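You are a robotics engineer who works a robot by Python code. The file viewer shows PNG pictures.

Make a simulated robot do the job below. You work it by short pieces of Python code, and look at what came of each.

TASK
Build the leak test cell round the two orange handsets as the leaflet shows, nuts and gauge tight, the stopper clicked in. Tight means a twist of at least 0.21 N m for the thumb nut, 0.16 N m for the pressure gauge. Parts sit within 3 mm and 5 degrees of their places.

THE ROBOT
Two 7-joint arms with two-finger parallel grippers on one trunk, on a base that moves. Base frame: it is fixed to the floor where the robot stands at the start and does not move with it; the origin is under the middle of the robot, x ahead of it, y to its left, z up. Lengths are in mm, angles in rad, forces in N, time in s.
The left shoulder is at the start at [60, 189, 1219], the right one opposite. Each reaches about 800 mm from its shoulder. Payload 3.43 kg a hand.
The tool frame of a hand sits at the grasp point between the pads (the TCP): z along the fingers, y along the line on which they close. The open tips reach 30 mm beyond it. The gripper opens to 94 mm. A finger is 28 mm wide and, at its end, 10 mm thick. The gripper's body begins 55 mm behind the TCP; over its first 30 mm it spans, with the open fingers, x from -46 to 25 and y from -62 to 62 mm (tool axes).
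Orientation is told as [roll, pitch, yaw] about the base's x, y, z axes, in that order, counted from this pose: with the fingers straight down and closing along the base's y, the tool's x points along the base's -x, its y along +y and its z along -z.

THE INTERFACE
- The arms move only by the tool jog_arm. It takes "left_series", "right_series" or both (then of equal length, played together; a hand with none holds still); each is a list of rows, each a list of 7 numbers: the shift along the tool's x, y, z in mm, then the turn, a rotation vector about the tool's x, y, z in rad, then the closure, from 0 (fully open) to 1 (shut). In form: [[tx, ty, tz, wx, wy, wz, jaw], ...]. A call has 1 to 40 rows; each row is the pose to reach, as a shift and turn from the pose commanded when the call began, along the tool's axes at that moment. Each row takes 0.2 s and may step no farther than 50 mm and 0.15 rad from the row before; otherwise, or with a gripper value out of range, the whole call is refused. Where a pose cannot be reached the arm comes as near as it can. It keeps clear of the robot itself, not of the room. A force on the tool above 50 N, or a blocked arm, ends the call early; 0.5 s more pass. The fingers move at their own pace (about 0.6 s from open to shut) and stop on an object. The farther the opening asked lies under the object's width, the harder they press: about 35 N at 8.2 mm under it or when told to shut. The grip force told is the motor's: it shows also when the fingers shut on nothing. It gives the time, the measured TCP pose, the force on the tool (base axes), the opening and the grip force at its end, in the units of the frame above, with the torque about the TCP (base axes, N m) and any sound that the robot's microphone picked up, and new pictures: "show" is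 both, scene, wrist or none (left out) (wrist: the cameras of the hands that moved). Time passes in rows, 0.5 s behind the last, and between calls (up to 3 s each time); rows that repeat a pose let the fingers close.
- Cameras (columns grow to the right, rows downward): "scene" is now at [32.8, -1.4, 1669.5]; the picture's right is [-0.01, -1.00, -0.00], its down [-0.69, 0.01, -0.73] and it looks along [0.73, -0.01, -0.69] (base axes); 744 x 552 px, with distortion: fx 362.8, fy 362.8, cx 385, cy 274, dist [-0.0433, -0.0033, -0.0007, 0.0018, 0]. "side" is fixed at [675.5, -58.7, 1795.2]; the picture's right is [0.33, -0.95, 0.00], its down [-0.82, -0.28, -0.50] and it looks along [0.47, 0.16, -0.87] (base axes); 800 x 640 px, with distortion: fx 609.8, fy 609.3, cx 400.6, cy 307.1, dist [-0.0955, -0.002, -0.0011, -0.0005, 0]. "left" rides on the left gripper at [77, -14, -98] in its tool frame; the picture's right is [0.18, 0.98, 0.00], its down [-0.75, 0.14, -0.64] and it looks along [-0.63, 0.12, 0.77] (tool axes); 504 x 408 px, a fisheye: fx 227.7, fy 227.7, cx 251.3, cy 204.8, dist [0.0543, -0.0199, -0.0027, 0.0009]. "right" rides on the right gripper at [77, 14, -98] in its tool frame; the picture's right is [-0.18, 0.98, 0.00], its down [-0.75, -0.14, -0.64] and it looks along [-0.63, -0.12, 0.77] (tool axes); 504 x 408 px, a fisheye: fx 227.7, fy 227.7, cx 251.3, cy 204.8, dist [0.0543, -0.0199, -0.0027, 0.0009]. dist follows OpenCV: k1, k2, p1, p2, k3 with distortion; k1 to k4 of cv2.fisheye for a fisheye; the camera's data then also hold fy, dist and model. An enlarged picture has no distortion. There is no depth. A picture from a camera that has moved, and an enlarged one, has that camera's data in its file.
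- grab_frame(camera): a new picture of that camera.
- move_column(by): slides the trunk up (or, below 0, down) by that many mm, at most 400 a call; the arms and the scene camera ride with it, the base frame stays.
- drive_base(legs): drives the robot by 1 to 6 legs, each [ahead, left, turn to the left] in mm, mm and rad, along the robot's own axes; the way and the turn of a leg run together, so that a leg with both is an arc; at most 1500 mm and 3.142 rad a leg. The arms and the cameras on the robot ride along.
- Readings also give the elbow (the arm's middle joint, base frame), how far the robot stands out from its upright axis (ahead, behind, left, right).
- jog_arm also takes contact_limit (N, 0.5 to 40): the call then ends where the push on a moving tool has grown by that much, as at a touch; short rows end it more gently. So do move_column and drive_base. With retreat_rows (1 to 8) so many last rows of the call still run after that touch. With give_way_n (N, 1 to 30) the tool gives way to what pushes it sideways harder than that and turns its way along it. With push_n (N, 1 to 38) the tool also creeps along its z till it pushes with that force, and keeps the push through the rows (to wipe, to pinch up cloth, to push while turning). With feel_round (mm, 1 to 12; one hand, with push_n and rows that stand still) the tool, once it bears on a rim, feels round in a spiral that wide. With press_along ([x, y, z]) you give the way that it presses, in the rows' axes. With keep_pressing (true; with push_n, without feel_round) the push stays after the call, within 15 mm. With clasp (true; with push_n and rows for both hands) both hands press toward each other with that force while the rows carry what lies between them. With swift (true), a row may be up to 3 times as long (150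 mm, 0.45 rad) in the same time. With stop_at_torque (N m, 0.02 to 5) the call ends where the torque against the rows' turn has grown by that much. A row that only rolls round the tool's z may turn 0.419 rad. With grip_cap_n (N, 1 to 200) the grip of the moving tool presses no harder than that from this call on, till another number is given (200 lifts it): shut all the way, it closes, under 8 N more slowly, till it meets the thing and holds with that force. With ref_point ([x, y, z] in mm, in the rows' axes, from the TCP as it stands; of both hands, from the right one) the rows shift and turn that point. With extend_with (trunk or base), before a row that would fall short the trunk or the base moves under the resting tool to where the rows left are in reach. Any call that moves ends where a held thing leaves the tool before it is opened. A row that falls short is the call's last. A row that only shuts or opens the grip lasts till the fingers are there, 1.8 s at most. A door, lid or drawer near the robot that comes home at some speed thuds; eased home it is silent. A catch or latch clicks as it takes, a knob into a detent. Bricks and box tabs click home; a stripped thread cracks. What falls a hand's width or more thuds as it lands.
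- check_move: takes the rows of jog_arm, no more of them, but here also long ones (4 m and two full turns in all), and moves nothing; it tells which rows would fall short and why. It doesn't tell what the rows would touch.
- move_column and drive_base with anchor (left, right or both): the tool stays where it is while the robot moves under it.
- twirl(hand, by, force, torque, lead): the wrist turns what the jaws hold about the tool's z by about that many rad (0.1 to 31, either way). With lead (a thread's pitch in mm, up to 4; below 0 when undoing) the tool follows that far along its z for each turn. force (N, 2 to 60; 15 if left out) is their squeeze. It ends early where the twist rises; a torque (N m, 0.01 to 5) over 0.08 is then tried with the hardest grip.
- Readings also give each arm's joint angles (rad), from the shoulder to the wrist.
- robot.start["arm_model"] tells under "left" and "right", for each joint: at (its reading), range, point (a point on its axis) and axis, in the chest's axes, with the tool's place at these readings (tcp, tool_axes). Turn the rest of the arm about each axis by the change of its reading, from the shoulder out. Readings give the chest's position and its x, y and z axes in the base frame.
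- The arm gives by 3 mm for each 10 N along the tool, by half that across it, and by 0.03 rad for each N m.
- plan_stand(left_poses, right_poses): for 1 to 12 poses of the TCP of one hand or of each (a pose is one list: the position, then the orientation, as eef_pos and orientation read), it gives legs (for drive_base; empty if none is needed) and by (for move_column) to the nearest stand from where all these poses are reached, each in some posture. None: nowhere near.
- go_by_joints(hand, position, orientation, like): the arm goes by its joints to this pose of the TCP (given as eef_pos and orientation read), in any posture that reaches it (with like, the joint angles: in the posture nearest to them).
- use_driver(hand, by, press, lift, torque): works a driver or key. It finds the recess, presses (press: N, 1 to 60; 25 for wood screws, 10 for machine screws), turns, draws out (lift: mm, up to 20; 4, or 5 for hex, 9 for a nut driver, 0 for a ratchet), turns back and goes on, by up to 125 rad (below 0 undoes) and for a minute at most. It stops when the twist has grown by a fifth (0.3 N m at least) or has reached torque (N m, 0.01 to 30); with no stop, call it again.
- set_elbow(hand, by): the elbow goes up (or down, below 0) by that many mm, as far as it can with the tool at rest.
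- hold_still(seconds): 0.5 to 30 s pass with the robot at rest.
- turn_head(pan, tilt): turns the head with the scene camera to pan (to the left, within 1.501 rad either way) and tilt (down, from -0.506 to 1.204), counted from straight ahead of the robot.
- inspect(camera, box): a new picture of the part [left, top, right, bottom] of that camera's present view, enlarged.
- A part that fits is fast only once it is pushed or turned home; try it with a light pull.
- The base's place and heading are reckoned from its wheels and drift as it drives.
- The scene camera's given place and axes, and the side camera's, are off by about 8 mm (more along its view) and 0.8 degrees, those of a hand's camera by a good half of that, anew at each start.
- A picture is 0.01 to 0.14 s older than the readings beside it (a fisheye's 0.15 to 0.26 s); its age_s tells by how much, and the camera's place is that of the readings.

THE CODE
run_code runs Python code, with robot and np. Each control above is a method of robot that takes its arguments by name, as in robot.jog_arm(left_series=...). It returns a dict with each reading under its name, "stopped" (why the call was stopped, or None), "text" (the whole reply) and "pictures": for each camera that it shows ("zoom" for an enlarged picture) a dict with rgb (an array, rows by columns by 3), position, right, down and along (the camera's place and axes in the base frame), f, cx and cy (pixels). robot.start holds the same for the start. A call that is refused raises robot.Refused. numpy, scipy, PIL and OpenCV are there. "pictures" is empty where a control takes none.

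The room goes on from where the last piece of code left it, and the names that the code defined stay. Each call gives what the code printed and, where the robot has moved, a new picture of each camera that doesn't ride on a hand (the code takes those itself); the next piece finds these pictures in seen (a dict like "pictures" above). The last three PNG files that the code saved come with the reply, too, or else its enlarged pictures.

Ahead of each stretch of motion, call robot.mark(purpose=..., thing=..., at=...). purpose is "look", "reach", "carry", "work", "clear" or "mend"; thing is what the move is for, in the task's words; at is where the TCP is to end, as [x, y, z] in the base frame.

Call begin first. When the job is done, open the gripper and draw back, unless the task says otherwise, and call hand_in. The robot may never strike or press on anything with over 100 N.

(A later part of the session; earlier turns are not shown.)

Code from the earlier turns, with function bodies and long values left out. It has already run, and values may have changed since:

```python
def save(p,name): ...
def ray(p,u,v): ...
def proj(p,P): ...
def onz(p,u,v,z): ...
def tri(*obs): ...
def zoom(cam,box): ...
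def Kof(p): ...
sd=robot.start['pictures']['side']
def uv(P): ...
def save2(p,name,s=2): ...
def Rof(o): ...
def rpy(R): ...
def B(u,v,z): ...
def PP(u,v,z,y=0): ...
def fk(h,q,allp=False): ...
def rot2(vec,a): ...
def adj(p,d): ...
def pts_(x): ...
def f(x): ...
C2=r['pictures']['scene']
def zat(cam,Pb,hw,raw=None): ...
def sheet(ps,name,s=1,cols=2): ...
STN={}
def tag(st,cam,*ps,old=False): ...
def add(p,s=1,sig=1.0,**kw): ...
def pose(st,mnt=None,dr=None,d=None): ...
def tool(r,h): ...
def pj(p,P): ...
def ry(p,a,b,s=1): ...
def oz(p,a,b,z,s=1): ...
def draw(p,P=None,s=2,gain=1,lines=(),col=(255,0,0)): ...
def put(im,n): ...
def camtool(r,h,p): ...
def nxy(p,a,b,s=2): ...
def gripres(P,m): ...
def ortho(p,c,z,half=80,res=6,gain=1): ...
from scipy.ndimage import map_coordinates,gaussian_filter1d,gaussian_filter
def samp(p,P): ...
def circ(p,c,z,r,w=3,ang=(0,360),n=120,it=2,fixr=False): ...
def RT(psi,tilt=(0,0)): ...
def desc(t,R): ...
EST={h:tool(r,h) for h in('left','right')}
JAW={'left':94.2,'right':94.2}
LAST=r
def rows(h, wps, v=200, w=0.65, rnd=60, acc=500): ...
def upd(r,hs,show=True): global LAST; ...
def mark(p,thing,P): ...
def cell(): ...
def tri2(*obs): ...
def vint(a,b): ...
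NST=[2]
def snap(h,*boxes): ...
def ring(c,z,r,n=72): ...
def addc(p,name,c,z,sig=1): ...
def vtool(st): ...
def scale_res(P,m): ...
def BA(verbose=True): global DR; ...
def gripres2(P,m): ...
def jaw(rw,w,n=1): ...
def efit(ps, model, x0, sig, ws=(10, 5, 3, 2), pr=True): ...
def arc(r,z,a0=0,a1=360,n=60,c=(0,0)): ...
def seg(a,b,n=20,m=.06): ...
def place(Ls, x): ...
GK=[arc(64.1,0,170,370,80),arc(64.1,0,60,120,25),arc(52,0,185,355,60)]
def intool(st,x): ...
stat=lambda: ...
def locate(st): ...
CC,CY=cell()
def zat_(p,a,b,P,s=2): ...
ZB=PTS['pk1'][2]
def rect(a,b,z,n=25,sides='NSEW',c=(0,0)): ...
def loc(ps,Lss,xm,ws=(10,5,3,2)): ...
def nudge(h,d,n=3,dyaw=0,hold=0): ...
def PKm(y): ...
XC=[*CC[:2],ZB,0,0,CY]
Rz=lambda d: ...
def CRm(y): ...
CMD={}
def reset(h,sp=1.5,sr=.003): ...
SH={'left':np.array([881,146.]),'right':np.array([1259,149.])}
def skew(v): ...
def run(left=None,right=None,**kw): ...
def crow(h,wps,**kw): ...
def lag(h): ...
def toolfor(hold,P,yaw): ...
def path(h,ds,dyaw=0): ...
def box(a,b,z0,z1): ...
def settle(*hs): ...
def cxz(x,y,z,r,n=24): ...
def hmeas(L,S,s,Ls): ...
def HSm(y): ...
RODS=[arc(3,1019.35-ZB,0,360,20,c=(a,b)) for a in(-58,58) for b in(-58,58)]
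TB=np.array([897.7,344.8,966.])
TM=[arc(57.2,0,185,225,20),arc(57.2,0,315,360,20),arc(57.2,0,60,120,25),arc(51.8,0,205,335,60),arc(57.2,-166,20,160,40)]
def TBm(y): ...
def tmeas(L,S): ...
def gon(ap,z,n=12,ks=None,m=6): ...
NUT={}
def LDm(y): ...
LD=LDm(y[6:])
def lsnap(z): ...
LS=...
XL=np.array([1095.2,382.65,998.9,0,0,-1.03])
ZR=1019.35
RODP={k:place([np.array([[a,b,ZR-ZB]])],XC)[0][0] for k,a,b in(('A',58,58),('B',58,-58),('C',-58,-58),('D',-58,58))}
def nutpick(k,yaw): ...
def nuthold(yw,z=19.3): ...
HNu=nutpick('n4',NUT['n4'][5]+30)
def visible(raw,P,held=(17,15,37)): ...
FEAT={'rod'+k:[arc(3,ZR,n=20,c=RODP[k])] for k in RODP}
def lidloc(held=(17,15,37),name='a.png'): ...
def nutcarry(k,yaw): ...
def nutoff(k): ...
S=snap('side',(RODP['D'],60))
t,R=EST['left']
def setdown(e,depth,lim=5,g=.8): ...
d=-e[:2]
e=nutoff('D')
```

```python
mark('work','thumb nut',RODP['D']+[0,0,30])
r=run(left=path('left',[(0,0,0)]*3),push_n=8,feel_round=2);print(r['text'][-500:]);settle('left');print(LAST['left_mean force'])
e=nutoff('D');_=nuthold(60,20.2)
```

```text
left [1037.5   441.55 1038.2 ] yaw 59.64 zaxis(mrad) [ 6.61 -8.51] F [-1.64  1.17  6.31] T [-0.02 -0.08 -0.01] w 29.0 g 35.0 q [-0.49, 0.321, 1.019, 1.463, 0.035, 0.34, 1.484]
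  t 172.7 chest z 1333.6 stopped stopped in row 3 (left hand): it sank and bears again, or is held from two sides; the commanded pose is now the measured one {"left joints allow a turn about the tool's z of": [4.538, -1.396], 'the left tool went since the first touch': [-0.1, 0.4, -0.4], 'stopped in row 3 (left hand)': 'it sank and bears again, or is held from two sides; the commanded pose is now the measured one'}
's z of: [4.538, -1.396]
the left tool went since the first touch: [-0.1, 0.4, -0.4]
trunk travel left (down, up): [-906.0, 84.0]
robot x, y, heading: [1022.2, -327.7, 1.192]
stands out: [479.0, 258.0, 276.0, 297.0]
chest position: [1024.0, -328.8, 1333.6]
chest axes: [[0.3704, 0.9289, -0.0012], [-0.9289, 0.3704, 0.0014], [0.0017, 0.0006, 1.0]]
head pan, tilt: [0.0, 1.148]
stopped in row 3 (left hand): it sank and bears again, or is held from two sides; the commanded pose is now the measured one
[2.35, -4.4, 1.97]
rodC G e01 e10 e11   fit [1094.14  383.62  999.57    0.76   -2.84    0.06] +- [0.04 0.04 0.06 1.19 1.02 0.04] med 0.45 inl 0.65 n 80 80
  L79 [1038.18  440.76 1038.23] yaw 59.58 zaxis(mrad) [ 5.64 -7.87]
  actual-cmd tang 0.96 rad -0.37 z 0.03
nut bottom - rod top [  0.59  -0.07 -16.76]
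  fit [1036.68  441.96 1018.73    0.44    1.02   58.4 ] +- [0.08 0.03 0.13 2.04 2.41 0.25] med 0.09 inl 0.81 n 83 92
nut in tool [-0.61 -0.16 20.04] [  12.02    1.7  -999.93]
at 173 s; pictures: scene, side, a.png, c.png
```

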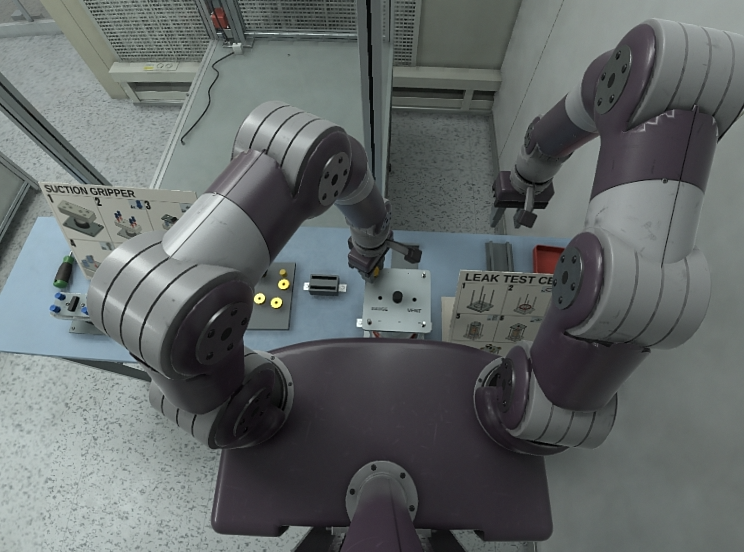

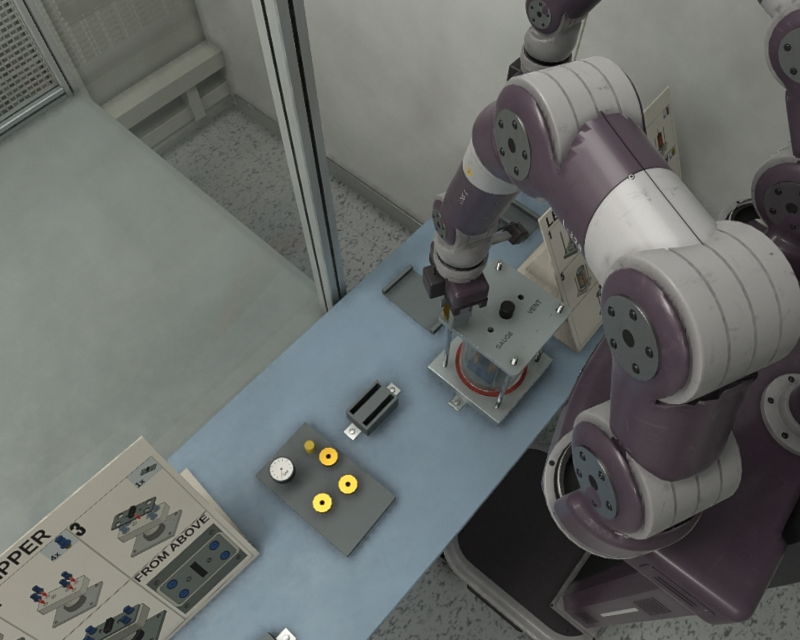

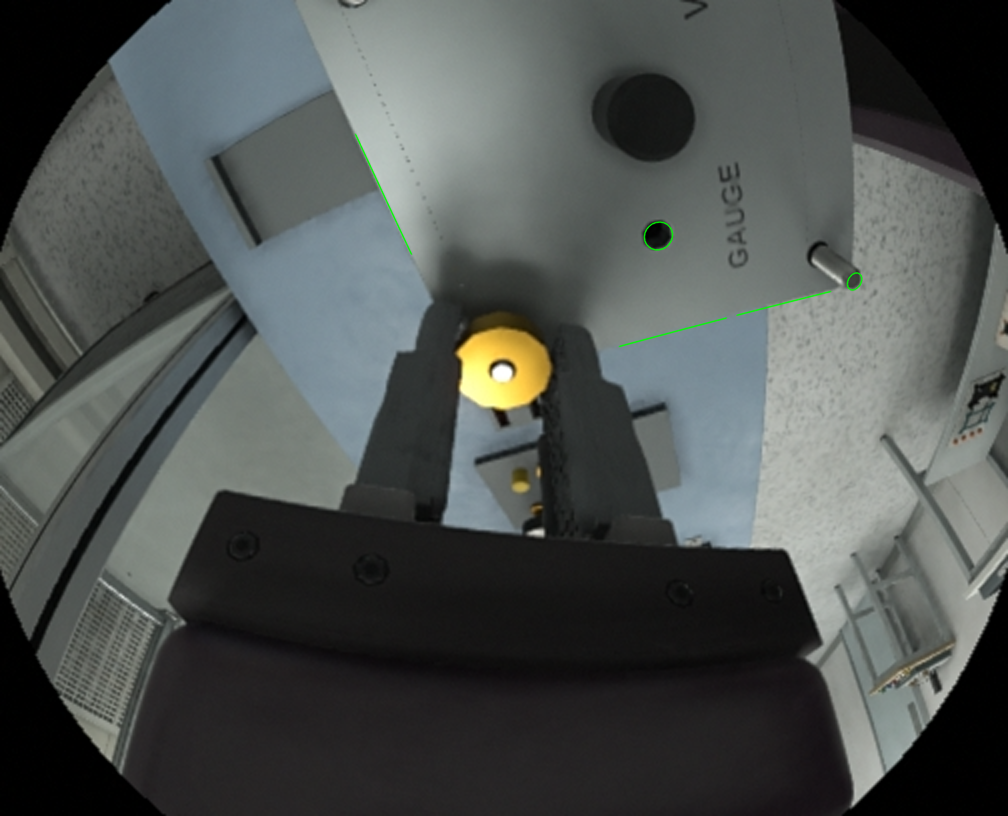

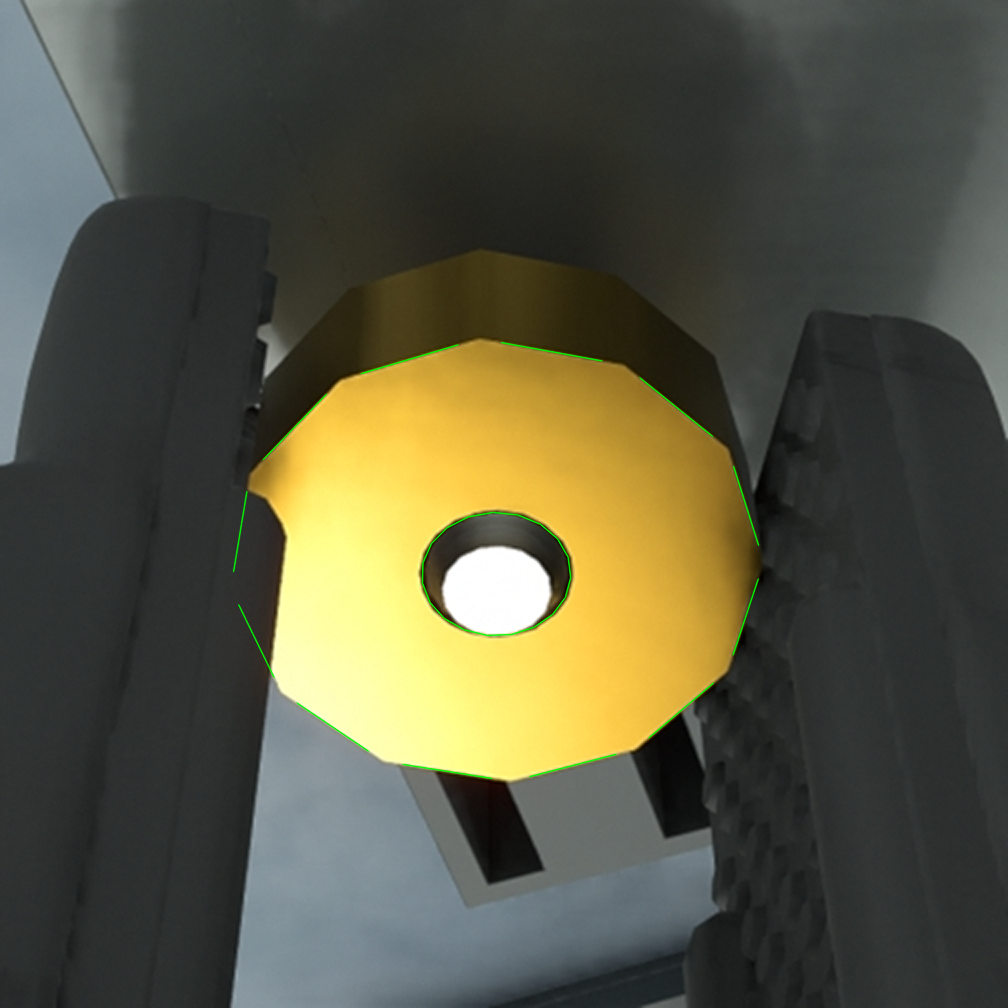

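```python
r=robot.twirl(hand='left',by=26,force=15,torque=0.3,lead=1.25);upd(r,['left']);print(r['text'][-700:]);reset('left');JAW['left']=r['left_grip_width']
settle('left');lidloc()
L=snap('left',(RODP['D'],48));p=L[1];STN[p['st']]['d']=STN['L%d'%(NST[0]-1)]['d'];put(draw(p),'b.png')
```

```text
left [1035.06  441.18 1035.3 ] yaw -106.35 zaxis(mrad) [  4.3  -13.77] F [ 0.23 -0.2  -0.12] T [-0.02 -0.04 -0.05] w 45.8 g 0.1 q [-0.487, 0.482, 0.756, 1.648, 0.042, 0.264, -1.422]
  t 238.6 chest z 1333.6 stopped the twist at the wrist rose to the torque asked for {'fingers rolled': 25.08, 'strokes': 11}
8.8]
right_orientation: [0.003, -0.001, 1.178]
right_wrist_force: [-0.2, 0.8, 0.0]
right_mean force: [-0.11, 0.06, -0.03]
right_ft_torque: [-0.01, -0.01, -0.04]
right_grip_width: 39.4
right_grasp_force: 0.1
right_joint angles: [0.157, 0.457, 0.346, 1.815, 0.009, 0.522, -0.15]
right_elbow: [1327.4, -164.0, 1558.8]
trunk travel left (down, up): [-906.0, 84.0]
robot x, y, heading: [1022.2, -327.8, 1.192]
stands out: [479.0, 258.0, 277.0, 296.0]
chest position: [1023.4, -327.6, 1333.6]
chest axes: [[0.3704, 0.9289, -0.0017], [-0.9289, 0.3704, 0.0006], [0.0012, 0.0013, 1.0]]
head pan, tilt: [0.0, 1.148]
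fingers rolled: 25.08
strokes: 11
stopped: the twist at the wrist rose to the torque asked for
rodC rodD e22   fit [1095.7   382.9   998.9     0.72    0.19    0.11] +- [0.09 0.11 0.15 1.45 1.92 0.06] med 0.13 inl 0.91 n 43 52
  L81 [1037.24  441.47 1034.97] yaw -106.33 zaxis(mrad) [  4.04 -15.75]
  actual-cmd tang 1.80 rad 1.28 z -0.33
at 239 s; pictures: scene, side, a.png, b.png
```

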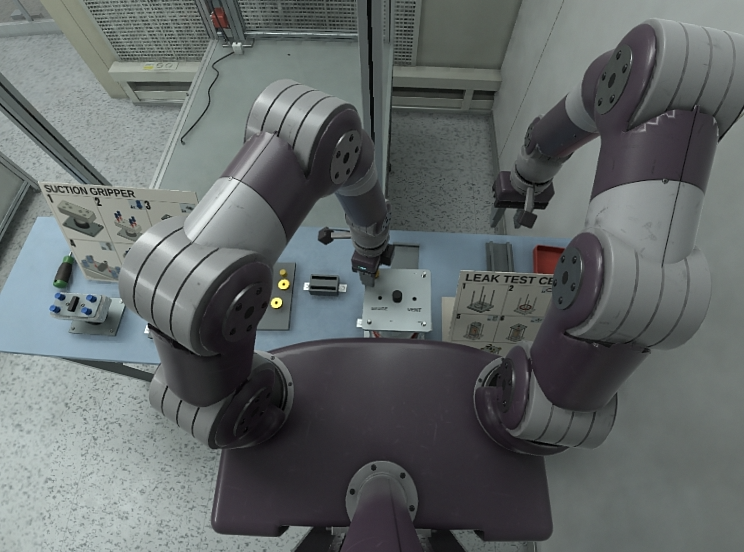

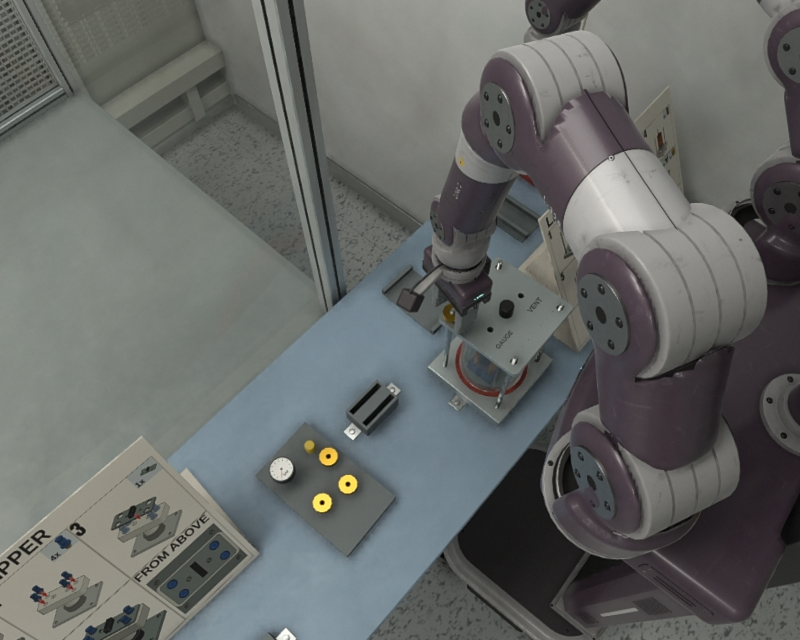

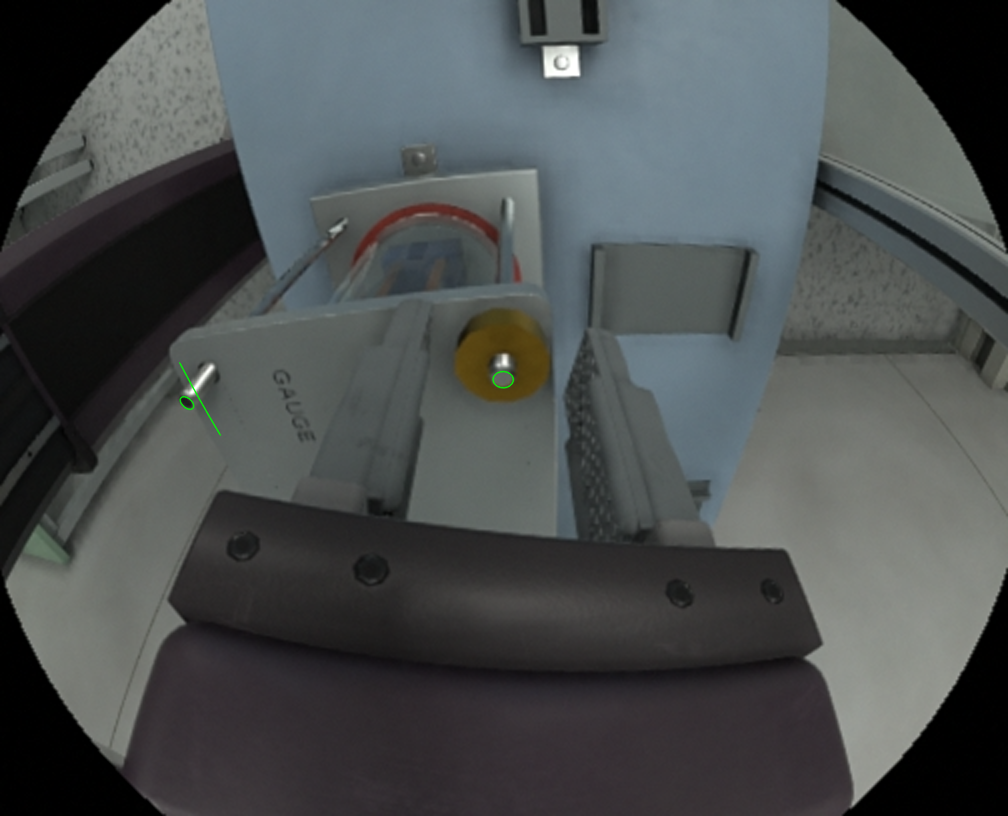

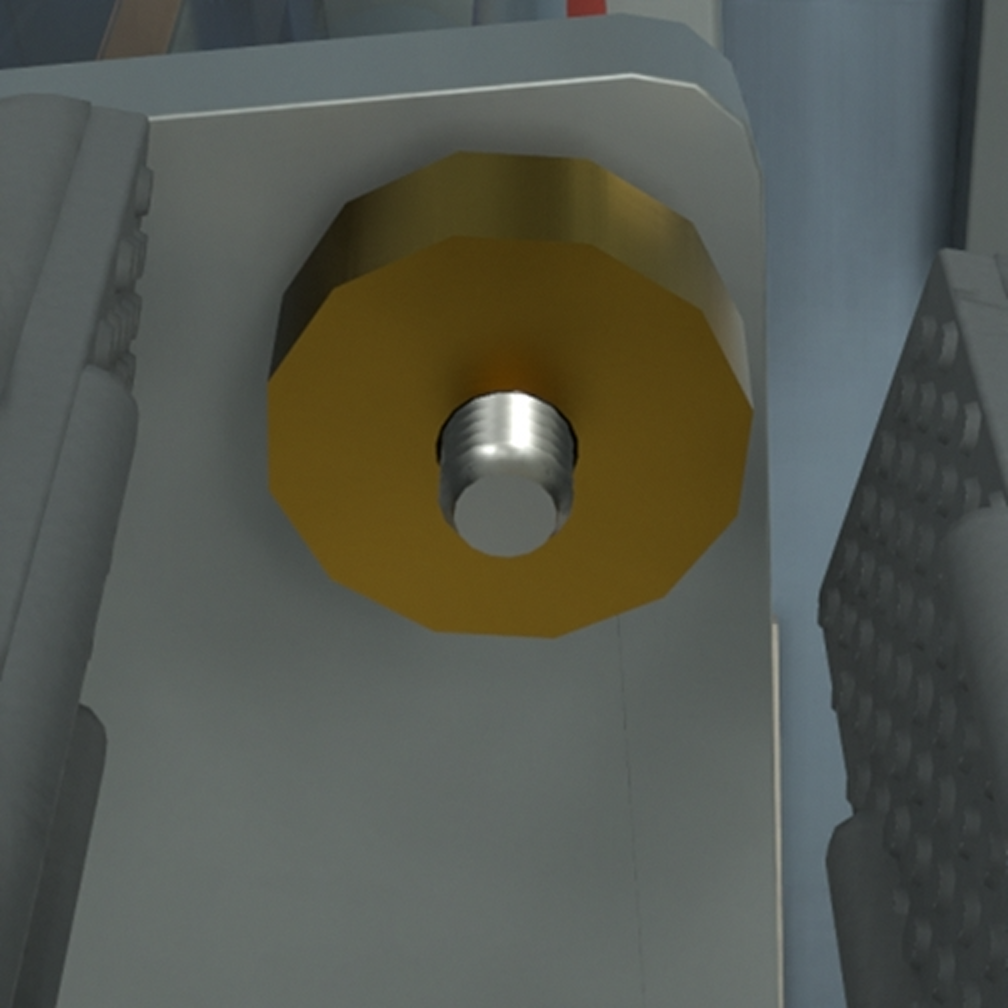

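```python
def nutz(p,k):
    best=None
    for z in(1013,):
        c=RODP[k];a=np.radians(np.arange(0,360,1.5));rr=np.arange(13,16.5,.05)
        P=np.stack([c[0]+np.outer(np.cos(a),rr),c[1]+np.outer(np.sin(a),rr),np.full((len(a),len(rr)),z)],-1)
        rad=rr[np.nan_to_num(np.linalg.norm(gaussian_filter1d(samp(p,P),3,axis=1,order=1),axis=2)).argmax(1)];ph=np.degrees(np.angle(-((rad-rad.mean())*np.exp(12j*a)).sum()))/12
    return efit([p],lambda x:[place(gon(14.52,0),x)],[*RODP[k][:2],1013,0,0,ph],[.1,.1,2,1,1,5],ws=(14,8,4,2))
x=nutz(p,'D')
print('suction leaflet',oz(sd,258,553,800),tri2((sd,141,437),(C2,196,190)),oz(sd,187,469,800))
t0=CMD['left'][0]
for k in 'BCA':
    g=RODP[k]+[0,0,14];rw=crow('left',[(t0+[0,0,50],None,None),(g+[0,0,50],RT(60),None),(g,None,None),(g,RT(-30),None),(g,RT(-130),None)],v=400,w=1.3,rnd=1)
    print(k,len(rw),robot.check_move(left_series=rw)['text'])
```

```text
fit [1037.67  440.83 1012.55   -0.3    -0.16   -9.25] +- [0.04 0.01 0.07 0.91 0.9  0.25] med 0.09 inl 1.0 n 72 72
suction leaflet [602.44 462.74 800.  ] (array([ 611.46,  615.01, 1057.69]), [0.9, 0.9]) [614.72 650.69 800.  ]
B 30 left hand would fall short: row 17, 18, 19, 20, 21, 22, 23, 24, 25, 26, 27, 28, 29, 30 (row 17: the arm would meet the robot's body; short by 0.0 mm and 0.209 rad; another posture of the arm reaches the last pose; with extend_with the robot looks for a place from which the rows are in reach)
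C 30 left hand would fall short: row 17, 18, 19, 20, 21, 22, 23, 24, 25, 26, 27, 28, 29, 30 (row 17: the arm would meet the robot's body; short by 1.0 mm and 0.157 rad; another posture of the arm reaches the last pose; with extend_with the robot looks for a place from which the rows are in reach)
A 30 every row is in reach
at 239 s; pictures: scene, side
```

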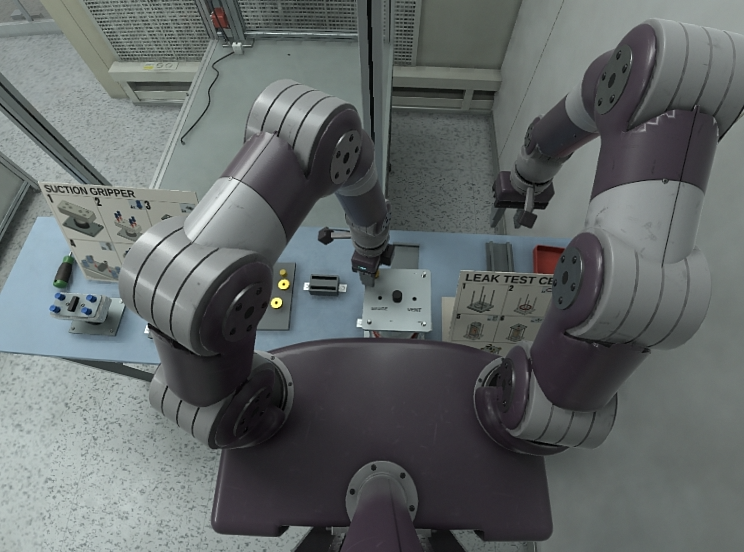

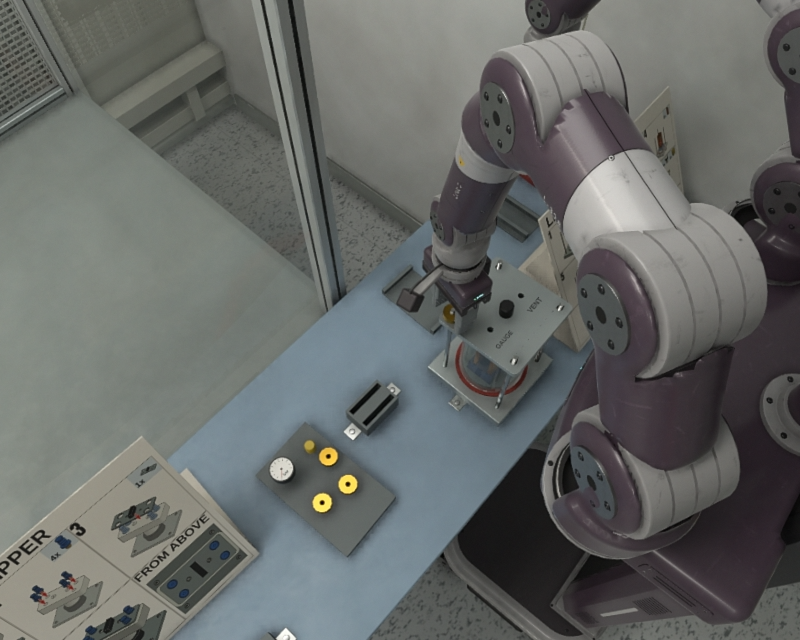

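```python
n=NUT['n3'];ya=n[5]+60;t0=CMD['left'][0]
mark('reach','thumb nut',n[:3]+[0,0,19])
rw=crow('left',[((t0[0],t0[1],1075),RT(-106),None),((900,490,1075),RT(-30),None),((n[0],n[1]+60,980),RT(ya),44)],v=190,w=.72,rnd=[15,80])
c=robot.check_move(left_series=rw);print(len(rw),c['text']);assert 'every row' in c['text']
run(left=rw)
r=robot.drive_base(legs=[[-60,0,0]],anchor='right');upd(r,['left','right']);print(r['robot x, y, heading']);settle('left','right');reset('left');reset('right')
C=snap('scene',((CC[0],CC[1],1000),62));loc([C[1]],[RODS],XC,ws=(12,6,3,2));put(draw(C[1],s=1,lines=place(RODS,XC)+place(LS,XL)),'a.png')
```

```text
22 every row is in reach
left [725.4  497.58 978.7 ] yaw 51.39 zaxis(mrad) [ 5.78 -0.78] F [-0.04  0.09 -0.5 ] T [-0.03  0.02 -0.01] w 45.8 g 0.0 q [0.403, 0.766, 0.681, 1.398, 0.017, 0.298, 0.464]
  t 244.7 chest z 1334.1 stopped None {"left joints allow a turn about the tool's z of": [3.491, -2.443]}
  cmd left [725.02 497.13 978.8 ] yaw 51.55 zaxis(mrad) [ 3.08 -0.36] innov [ 1.12  1.94 -1.3  -0.76 -5.78 -6.22]
left [728.23 435.1  979.8 ] yaw 51.85 zaxis(mrad) [ 4.38 -0.9 ] F [ 0.43  1.05 -0.2 ] T [-0.03  0.01 -0.01] w 45.8 g 0.0 q [0.403, 0.768, 0.679, 1.395, 0.016, 0.302, 0.473]
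right [1310.72  519.11 1139.7 ] yaw -0.12 zaxis(mrad) [-1. -1.] F [-0.91 -0.16  0.2 ] T [-0.01  0.03  0.  ] w 39.4 g 0.1 q [0.136, 0.627, 0.265, 1.581, 0.007, 0.67, -0.127]
  t 246.4 chest z 1333.0 stopped None {}
[1000.5, -383.9, 1.198]
  fit [1094.41  381.68  832.49    1.55    0.23   -0.97] +- [0.24 0.35 0.34 1.28 1.31 0.03] med 0.11 inl 1.0 n 80 80
at 247 s; pictures: scene, side, a.png
```

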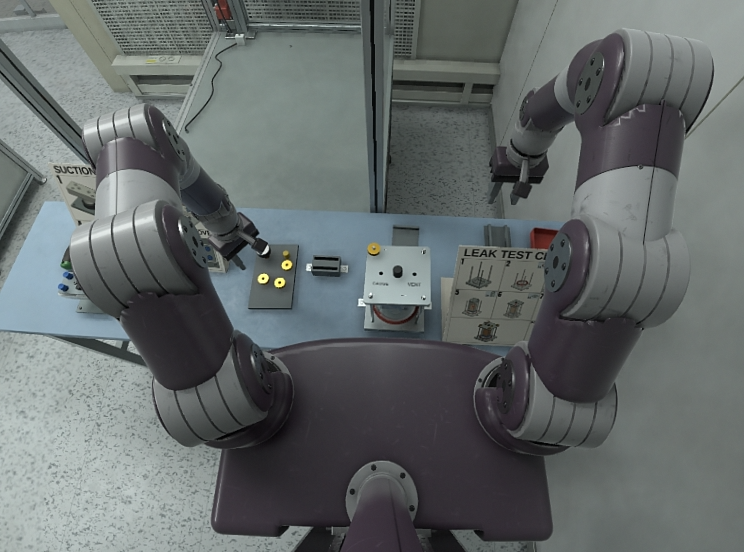

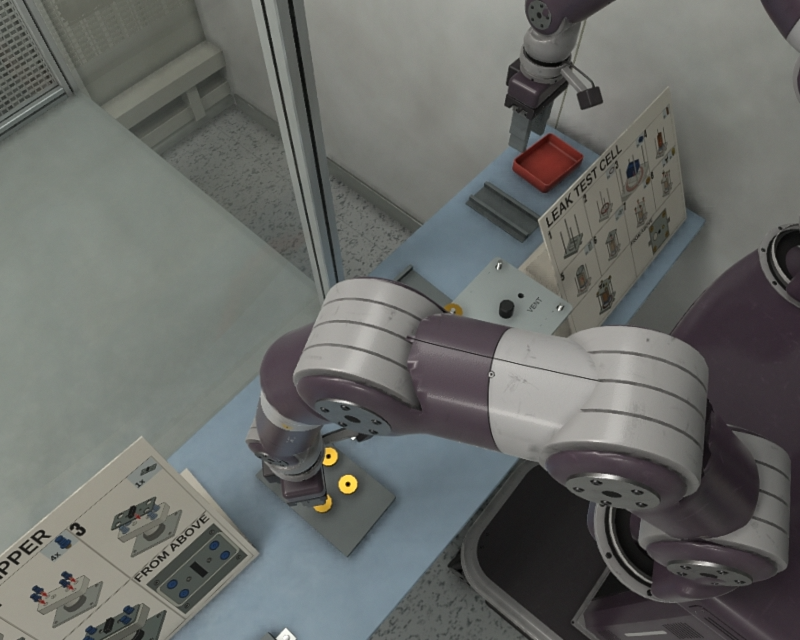

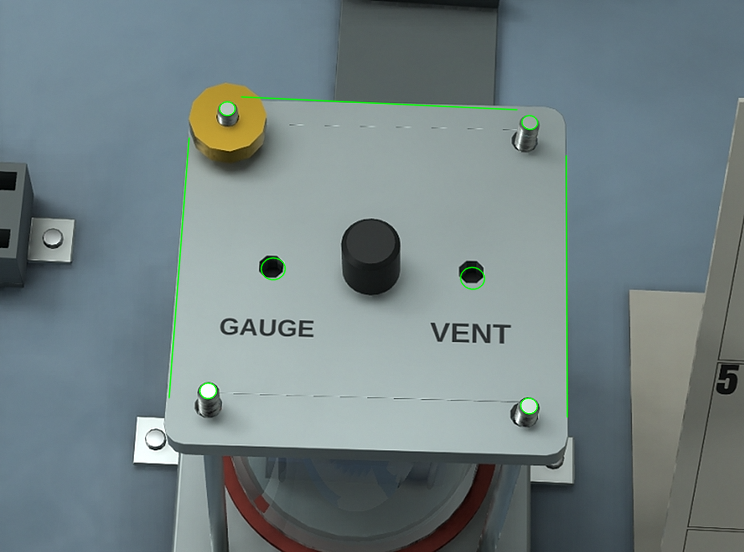

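```python
SH['left']=SH['left']+[1,-61];SH['right']=SH['right']+[1,-59]
S=snap('side',[440,250,580,362])
def lidfit(C,S,x0,sd=[4,3]):
    A_=[LD[2],LD[3],seg((-73.84,-40,0),(-73.84,35,0),25),seg((73.84,-40,0),(73.84,40,0),25),seg((-35,73.84,0),(35,73.84,0),25)];B_=[LD[3],A_[4],A_[3]]
    x=efit([C[1],S[1]],lambda x:[place(A_,x),place(B_,x)],x0,[2,2,3,40,40,.5],ws=(10,6,4,2))
    put(draw(C[1],s=1,lines=place(A_,x)),'a.png');put(draw(S[1],s=1,lines=place(B_,x)),'b.png')
    print({k:round(place([np.array([[a,b,0.]])],x)[0][0,2],2) for k,a,b in(('A',58,58),('B',58,-58),('C',-58,-58),('D',-58,58))});return x
x=lidfit(C,S,XL+[0,0,1.5,-15,-15,0])
```

```text
fit [1094.31  382.91 1002.39  -49.59  -57.26   -1.2 ] +- [0.03 0.06 0.11 1.49 1.99 0.06] med 0.24 inl 0.84 n 197 197
{'A': np.float64(1002.97), 'B': np.float64(1008.57), 'C': np.float64(1001.82), 'D': np.float64(996.21)}
at 247 s; pictures: a.png, b.png
```

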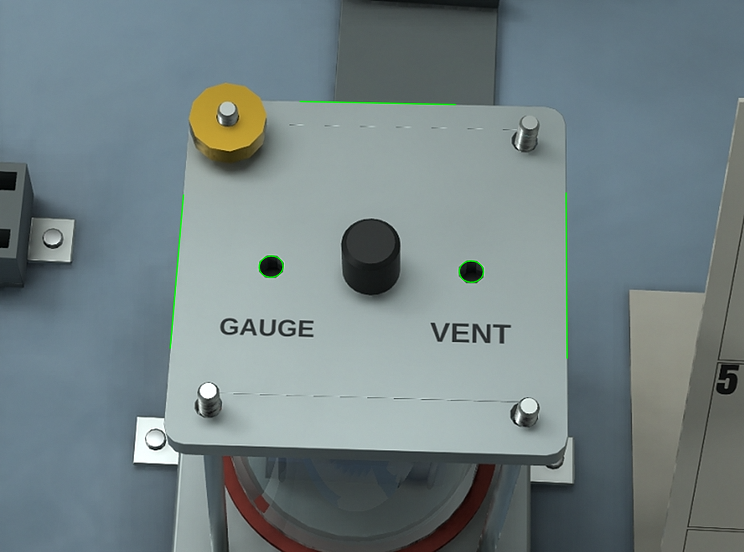

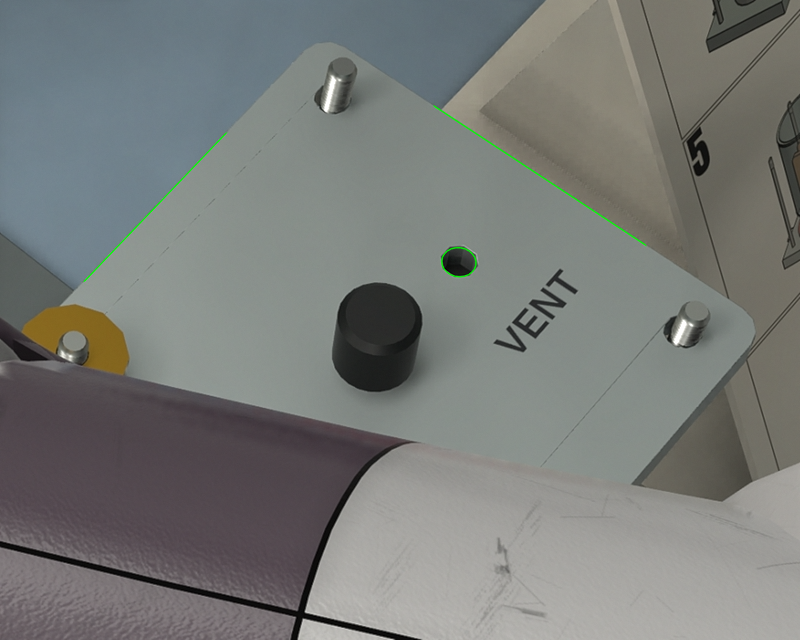

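```python
gD=np.r_[RODP['D'][:2],1012.55+19.3]
rr_=crow('right',[((gD[0]+30,gD[1]+5,1110),RT(-60),48),(gD+[0,0,28],None,48)],v=170,rnd=40)
n=NUT['n3'];rl_=crow('left',[((n[0],n[1],872),RT(51.75),44)],v=90)
m_=max(len(rr_),len(rl_))
c=robot.check_move(left_series=rl_+[rl_[-1]]*(m_-len(rl_)),right_series=rr_+[rr_[-1]]*(m_-len(rr_)));print(len(rr_),len(rl_),c['text'])
print(desc(*CMD['right']),desc(*tool(LAST,'right')),desc(*CMD['left']),desc(*tool(LAST,'left')),SH,LAST['right_joint angles'])
print(ZB,TB,TM if np.size(TM)<10 else '',GK if np.size(GK)<10 else '') if False else None
```

```text
12 8 every row is in reach
[1311.67  519.17 1139.3 ] yaw -0.01 zaxis(mrad) [-1.  1.] [1311.67  519.17 1139.3 ] yaw -0.01 zaxis(mrad) [-1.  1.] [726.47 436.21 978.9 ] yaw 51.85 zaxis(mrad) [ 3.76 -1.68] [726.47 436.21 978.9 ] yaw 51.85 zaxis(mrad) [ 3.76 -1.68] {'left': array([882.,  85.]), 'right': array([1260.,   90.])} [0.138, 0.621, 0.269, 1.587, 0.007, 0.663, -0.129]
at 247 s; pictures: scene, side
```

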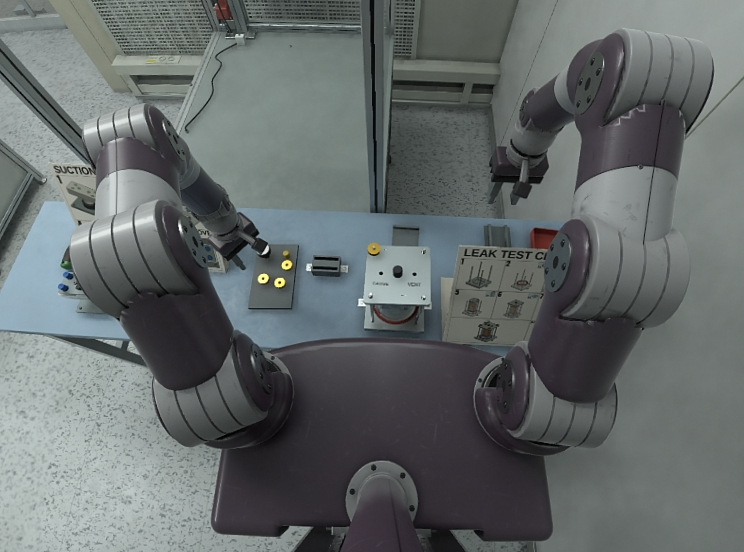

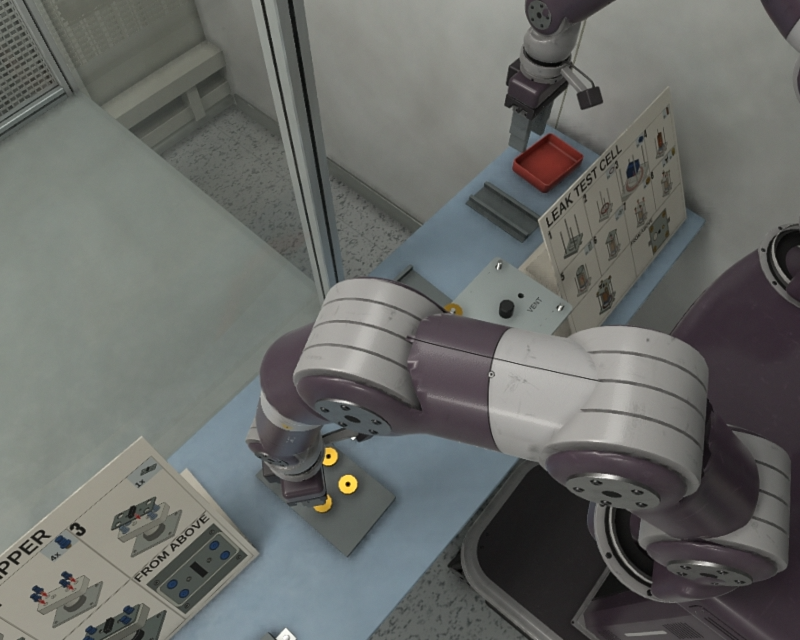

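```python
mark('mend','thumb nut',gD)
run(right=rr_);settle('right')
Rr_=snap('right',((*RODP['D'][:2],1012.5),45));p=Rr_[1]
put(draw(Rr_[0],P=np.array([RODP[k] for k in 'ABCD'])),'a.png')
put(draw(p,s=1,P=np.array([RODP['D']]),lines=place(gon(14.52,0),[*RODP['D'][:2],1012.55,0,0,0])),'b.png')
```

```text
right [1034.49  440.19 1061.8 ] yaw -59.99 zaxis(mrad) [-0.73 -2.73] F [ 0.22 -0.02 -0.3 ] T [ 0.04 -0.    0.  ] w 48.5 g 0.1 q [-0.552, 0.728, 0.374, 1.576, 0.005, 0.464, 1.607]
  t 249.9 chest z 1332.7 stopped None {"right joints allow a turn about the tool's z of": [1.396, -4.538]}
  cmd right [1036.01  440.47 1061.34] yaw -60.00 zaxis(mrad) [-1.17 -1.58] innov [-3.13 -0.67  1.95 -2.73  0.73  0.1 ]
at 250 s; pictures: scene, side, a.png, b.png
```

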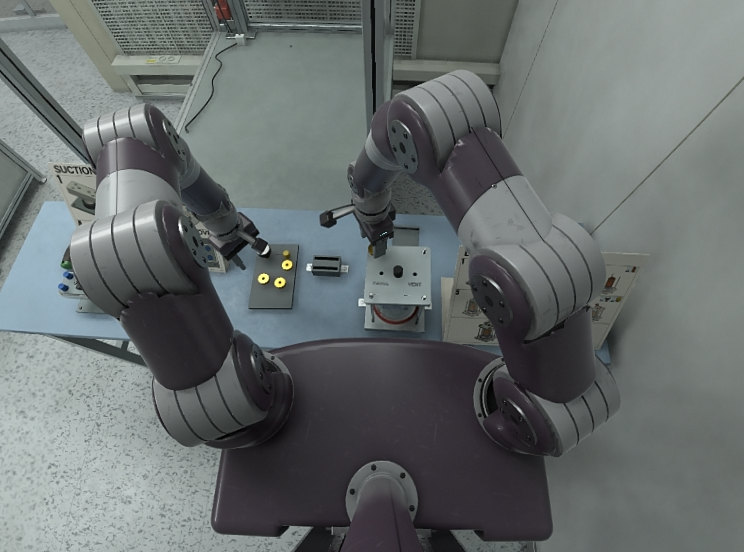

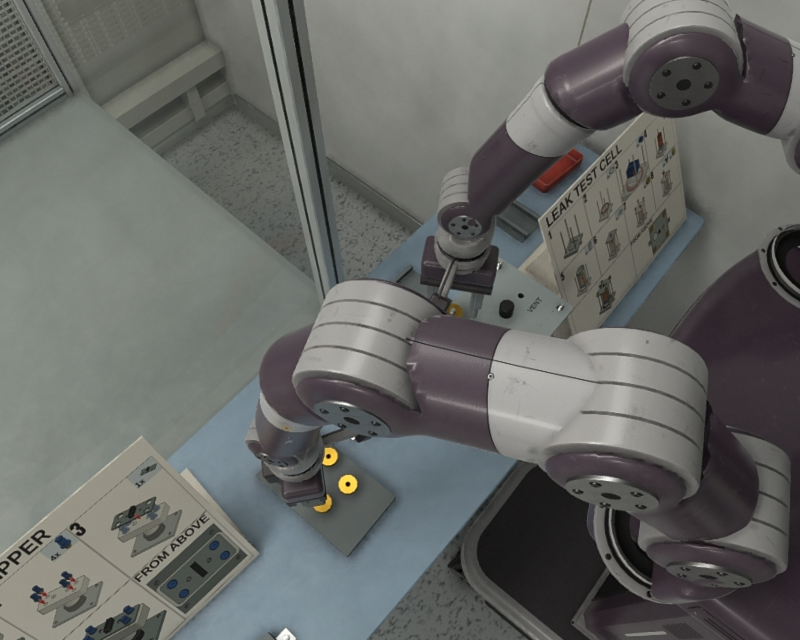

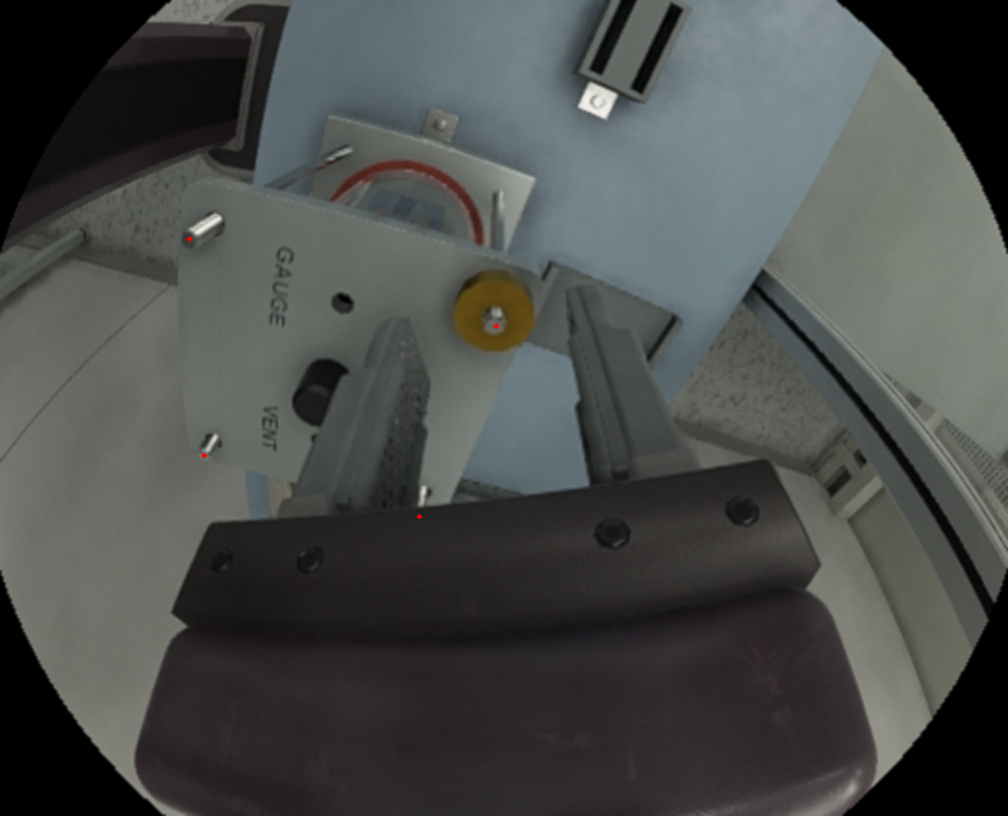

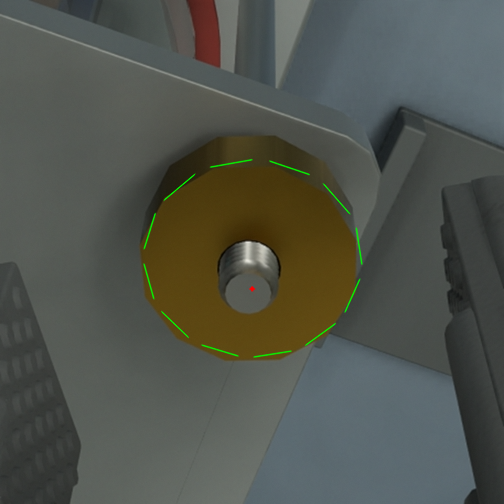

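```python
print({k:(np.concatenate(v).mean(0).round(1),np.ptp(np.concatenate(v),axis=0).round(1)) for k,v in FEAT.items()})
def nutat(h,k,zn,name='b.png'):
    p=snap(h,((*RODP[k][:2],zn),36))[1];rr0=np.ptp(np.concatenate([v for kk,v in FEAT.items() if kk[-1]==k][0])[:,0])/2
    c=efit([p],lambda x:[place([ring(0,0,0,14.7) if False else np.stack([14.7*np.cos(np.linspace(0,6.283,60)),14.7*np.sin(np.linspace(0,6.283,60)),np.zeros(60)],1)],[*x,0,0,0])],[*RODP[k][:2],zn],[2,2,1],ws=(12,6,4),pr=False)
    a=np.radians(np.arange(0,360,1.5));rr=np.arange(13.7,15.8,.05)
    P=np.stack([c[0]+np.outer(np.cos(a),rr),c[1]+np.outer(np.sin(a),rr),np.full((len(a),len(rr)),c[2])],-1)
    rad=rr[np.nan_to_num(np.linalg.norm(gaussian_filter1d(samp(p,P),3,axis=1,order=1),axis=2)).argmax(1)];ph=np.degrees(np.angle(-((rad-rad.mean())*np.exp(12j*a)).sum()))/12
    aa=np.linspace(0,6.283,40);RG=np.stack([rr0*np.cos(aa),rr0*np.sin(aa),0*aa],1)
    mod=lambda x:[place(gon(14.52,-x[3])+[RG],[*x[:3],0,0,x[4]])]
    x=efit([p],mod,[c[0],c[1],c[2]+ZR-zn,ZR-zn,ph],[2,2,2,2,5],ws=(8,5,3,2))
    put(draw(p,s=1,lines=mod(x)[0]),name);t,R=vtool(p['st']);e=t-x[:3]
    print('tcp - rod top',e,'nut top',ZR-x[3],'flat yaw',x[4],desc(t,R));return e,ZR-x[3],x[4]
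e,zn,fy=nutat('right','D',1012.55)
```

```text
{'rodA': (array([1153.8,  438.9, 1019.4]), array([6., 6., 0.])), 'rodB': (array([1151.8,  322.9, 1019.4]), array([6., 6., 0.])), 'rodC': (array([1035.8,  324.9, 1019.4]), array([6., 6., 0.])), 'rodD': (array([1037.8,  440.9, 1019.4]), array([6., 6., 0.])), 'G': (array([1057.4,  383.3,  998.9]), array([9.1, 9.1, 0. ])), 'V': (array([1133.4,  382. ,  998.9]), array([9.1, 9.1, 0. ])), 'e00': (array([1052.5,  457.3,  998.9]), array([40. ,  0.7,  0. ])), 'e01': (array([1096.5,  456.5,  998.9]), array([40. ,  0.7,  0. ])), 'e02': (array([1140.5,  455.7,  998.9]), array([40. ,  0.7,  0. ])), 'e10': (array([1020.6,  340. ,  998.9]), array([ 0.7, 40. ,  0. ])), 'e11': (array([1021.4,  384. ,  998.9]), array([ 0.7, 40. ,  0. ])), 'e12': (array([1022.2,  428. ,  998.9]), array([ 0.7, 40. ,  0. ])), 'e20': (array([1137.9,  308. ,  998.9]), array([40. ,  0.7,  0. ])), 'e21': (array([1093.9,  308.8,  998.9]), array([40. ,  0.7,  0. ])), 'e22': (array([1049.9,  309.6,  998.9]), array([40. ,  0.7,  0. ])), 'e30': (array([1169.8,  425.3,  998.9]), array([ 0.7, 40. ,  0. ])), 'e31': (array([1169. ,  381.3,  998.9]), array([ 0.7, 40. ,  0. ])), 'e32': (array([1168.2,  337.3,  998.9]), array([ 0.7, 40. ,  0. ]))}
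  fit [1038.29  440.61 1019.81    6.68   -9.14] +- [0.04 0.01 0.07 0.03 0.21] med 0.1 inl 1.0 n 112 112
tcp - rod top [-1.83 -0.51 41.54] nut top 1012.6730102333856 flat yaw -9.13684082377556 [1036.47  440.1  1061.35] yaw -59.98 zaxis(mrad) [-2.04 -3.66]
at 250 s; pictures: b.png
```

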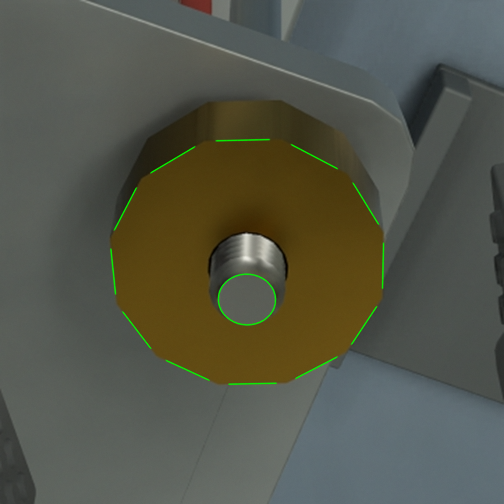

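```python
def goround(h,e,zn,yaw,g=.8,w=40):
    t0=CMD[h][0];d=np.r_[-e[:2]*g,zn+19.3-ZR-e[2]]
    return run(**{h:crow(h,[(t0+d*[1,1,.45],RT(yaw),None),(t0+d,None,w)],v=55,rnd=5)})
goround('right',e,zn,-69.1)
def tw(h,**kw):
    r=robot.twirl(hand=h,**kw);upd(r,[h]);reset(h);JAW[h]=r[h+'_grip_width'];return r
r=tw('right',by=-9,force=35,torque=0.6,lead=-1.25);print(r['text'][:900])
e,zn,fy=nutat('right','D',1014.3)
put(draw(snap('right')[0]),'a.png')
```

```text
right [1035.69  441.23 1032.1 ] yaw -69.22 zaxis(mrad) [1.87 0.71] F [-0.22 -0.52 -0.6 ] T [ 0.    0.   -0.01] w 39.5 g 0.1 q [-0.548, 0.798, 0.393, 1.534, -0.005, 0.414, 1.773]
  t 251.7 chest z 1332.7 stopped None {"right joints allow a turn about the tool's z of": [1.222, -4.712]}
  cmd right [1036.87  441.07 1032.26] yaw -69.14 zaxis(mrad) [0.52 0.24] innov [-1.78  0.35 -0.32  0.71 -1.87 -2.07]
right [1038.56  441.87 1035.2 ] yaw 86.85 zaxis(mrad) [ 5.72 -5.32] F [-0.21  0.   -2.  ] T [-0.02  0.02  0.06] w 42.8 g 0.1 q [-0.548, 0.742, 0.496, 1.461, -0.002, 0.45, -0.951]
  t 269.0 chest z 1332.8 stopped None {'fingers rolled': -9.006, 'strokes': 4}
clock: 269.0
left_eef_pos: [837.7, 125.5, 978.7]
left_orientation: [-0.003, 0.006, 2.083]
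left_wrist_force: [0.4, 0.1, -0.3]
left_mean force: [0.16, -0.13, -0.13]
left_ft_torque: [-0.03, 0.03, -0.01]
left_grip_width: 45.8
left_grasp_force: 0.0
left_joint angles: [0.403, 0.766, 0.679, 1.396, 0.016, 0.3, 0.473]
left_elbow: [837.9, 11.7, 1433.1]
right_eef_pos: [1128.6, 10.8, 1035.2]
right_orientation: [0.005, 0.006, 2.694]
right_wrist_force: [-0.3, -0.6, 0.7]
right_mean force: [-0.19, 0.08, -2.0]
right_ft_torque: [-0.01, 0.03, 0.06]
right_grip_width: 42.8
right_grasp_force: 0.1
right_joint angles: [-0.548, 0.742, 0.496, 1.461, -0.002, 0.45, -0.951]
right_elbow: [1153.8, -135.3, 1472.4]
trunk travel left (down, up): [-906.0, 84.0]
robot x, y, heading: [1000.6, -383.7, 1.196]
stands out: [471.0, 260.0, 390.0, 277.0]
chest position: [998.4, -382.9, 1332.8]
chest axes: [[0.3706, 0.9288, -0.0018
  fit [1037.34  441.78 1019.81    4.85  -10.06] +- [0.03 0.01 0.05 0.02 0.19] med 0.1 inl 1.0 n 112 112
tcp - rod top [-0.69  0.73 15.54] nut top 1014.5000955454941 flat yaw -10.059827131360299 [1036.65  442.5  1035.35] yaw 86.76 zaxis(mrad) [ 4.25 -6.35]
at 269 s; pictures: scene, side, b.png, a.png
```

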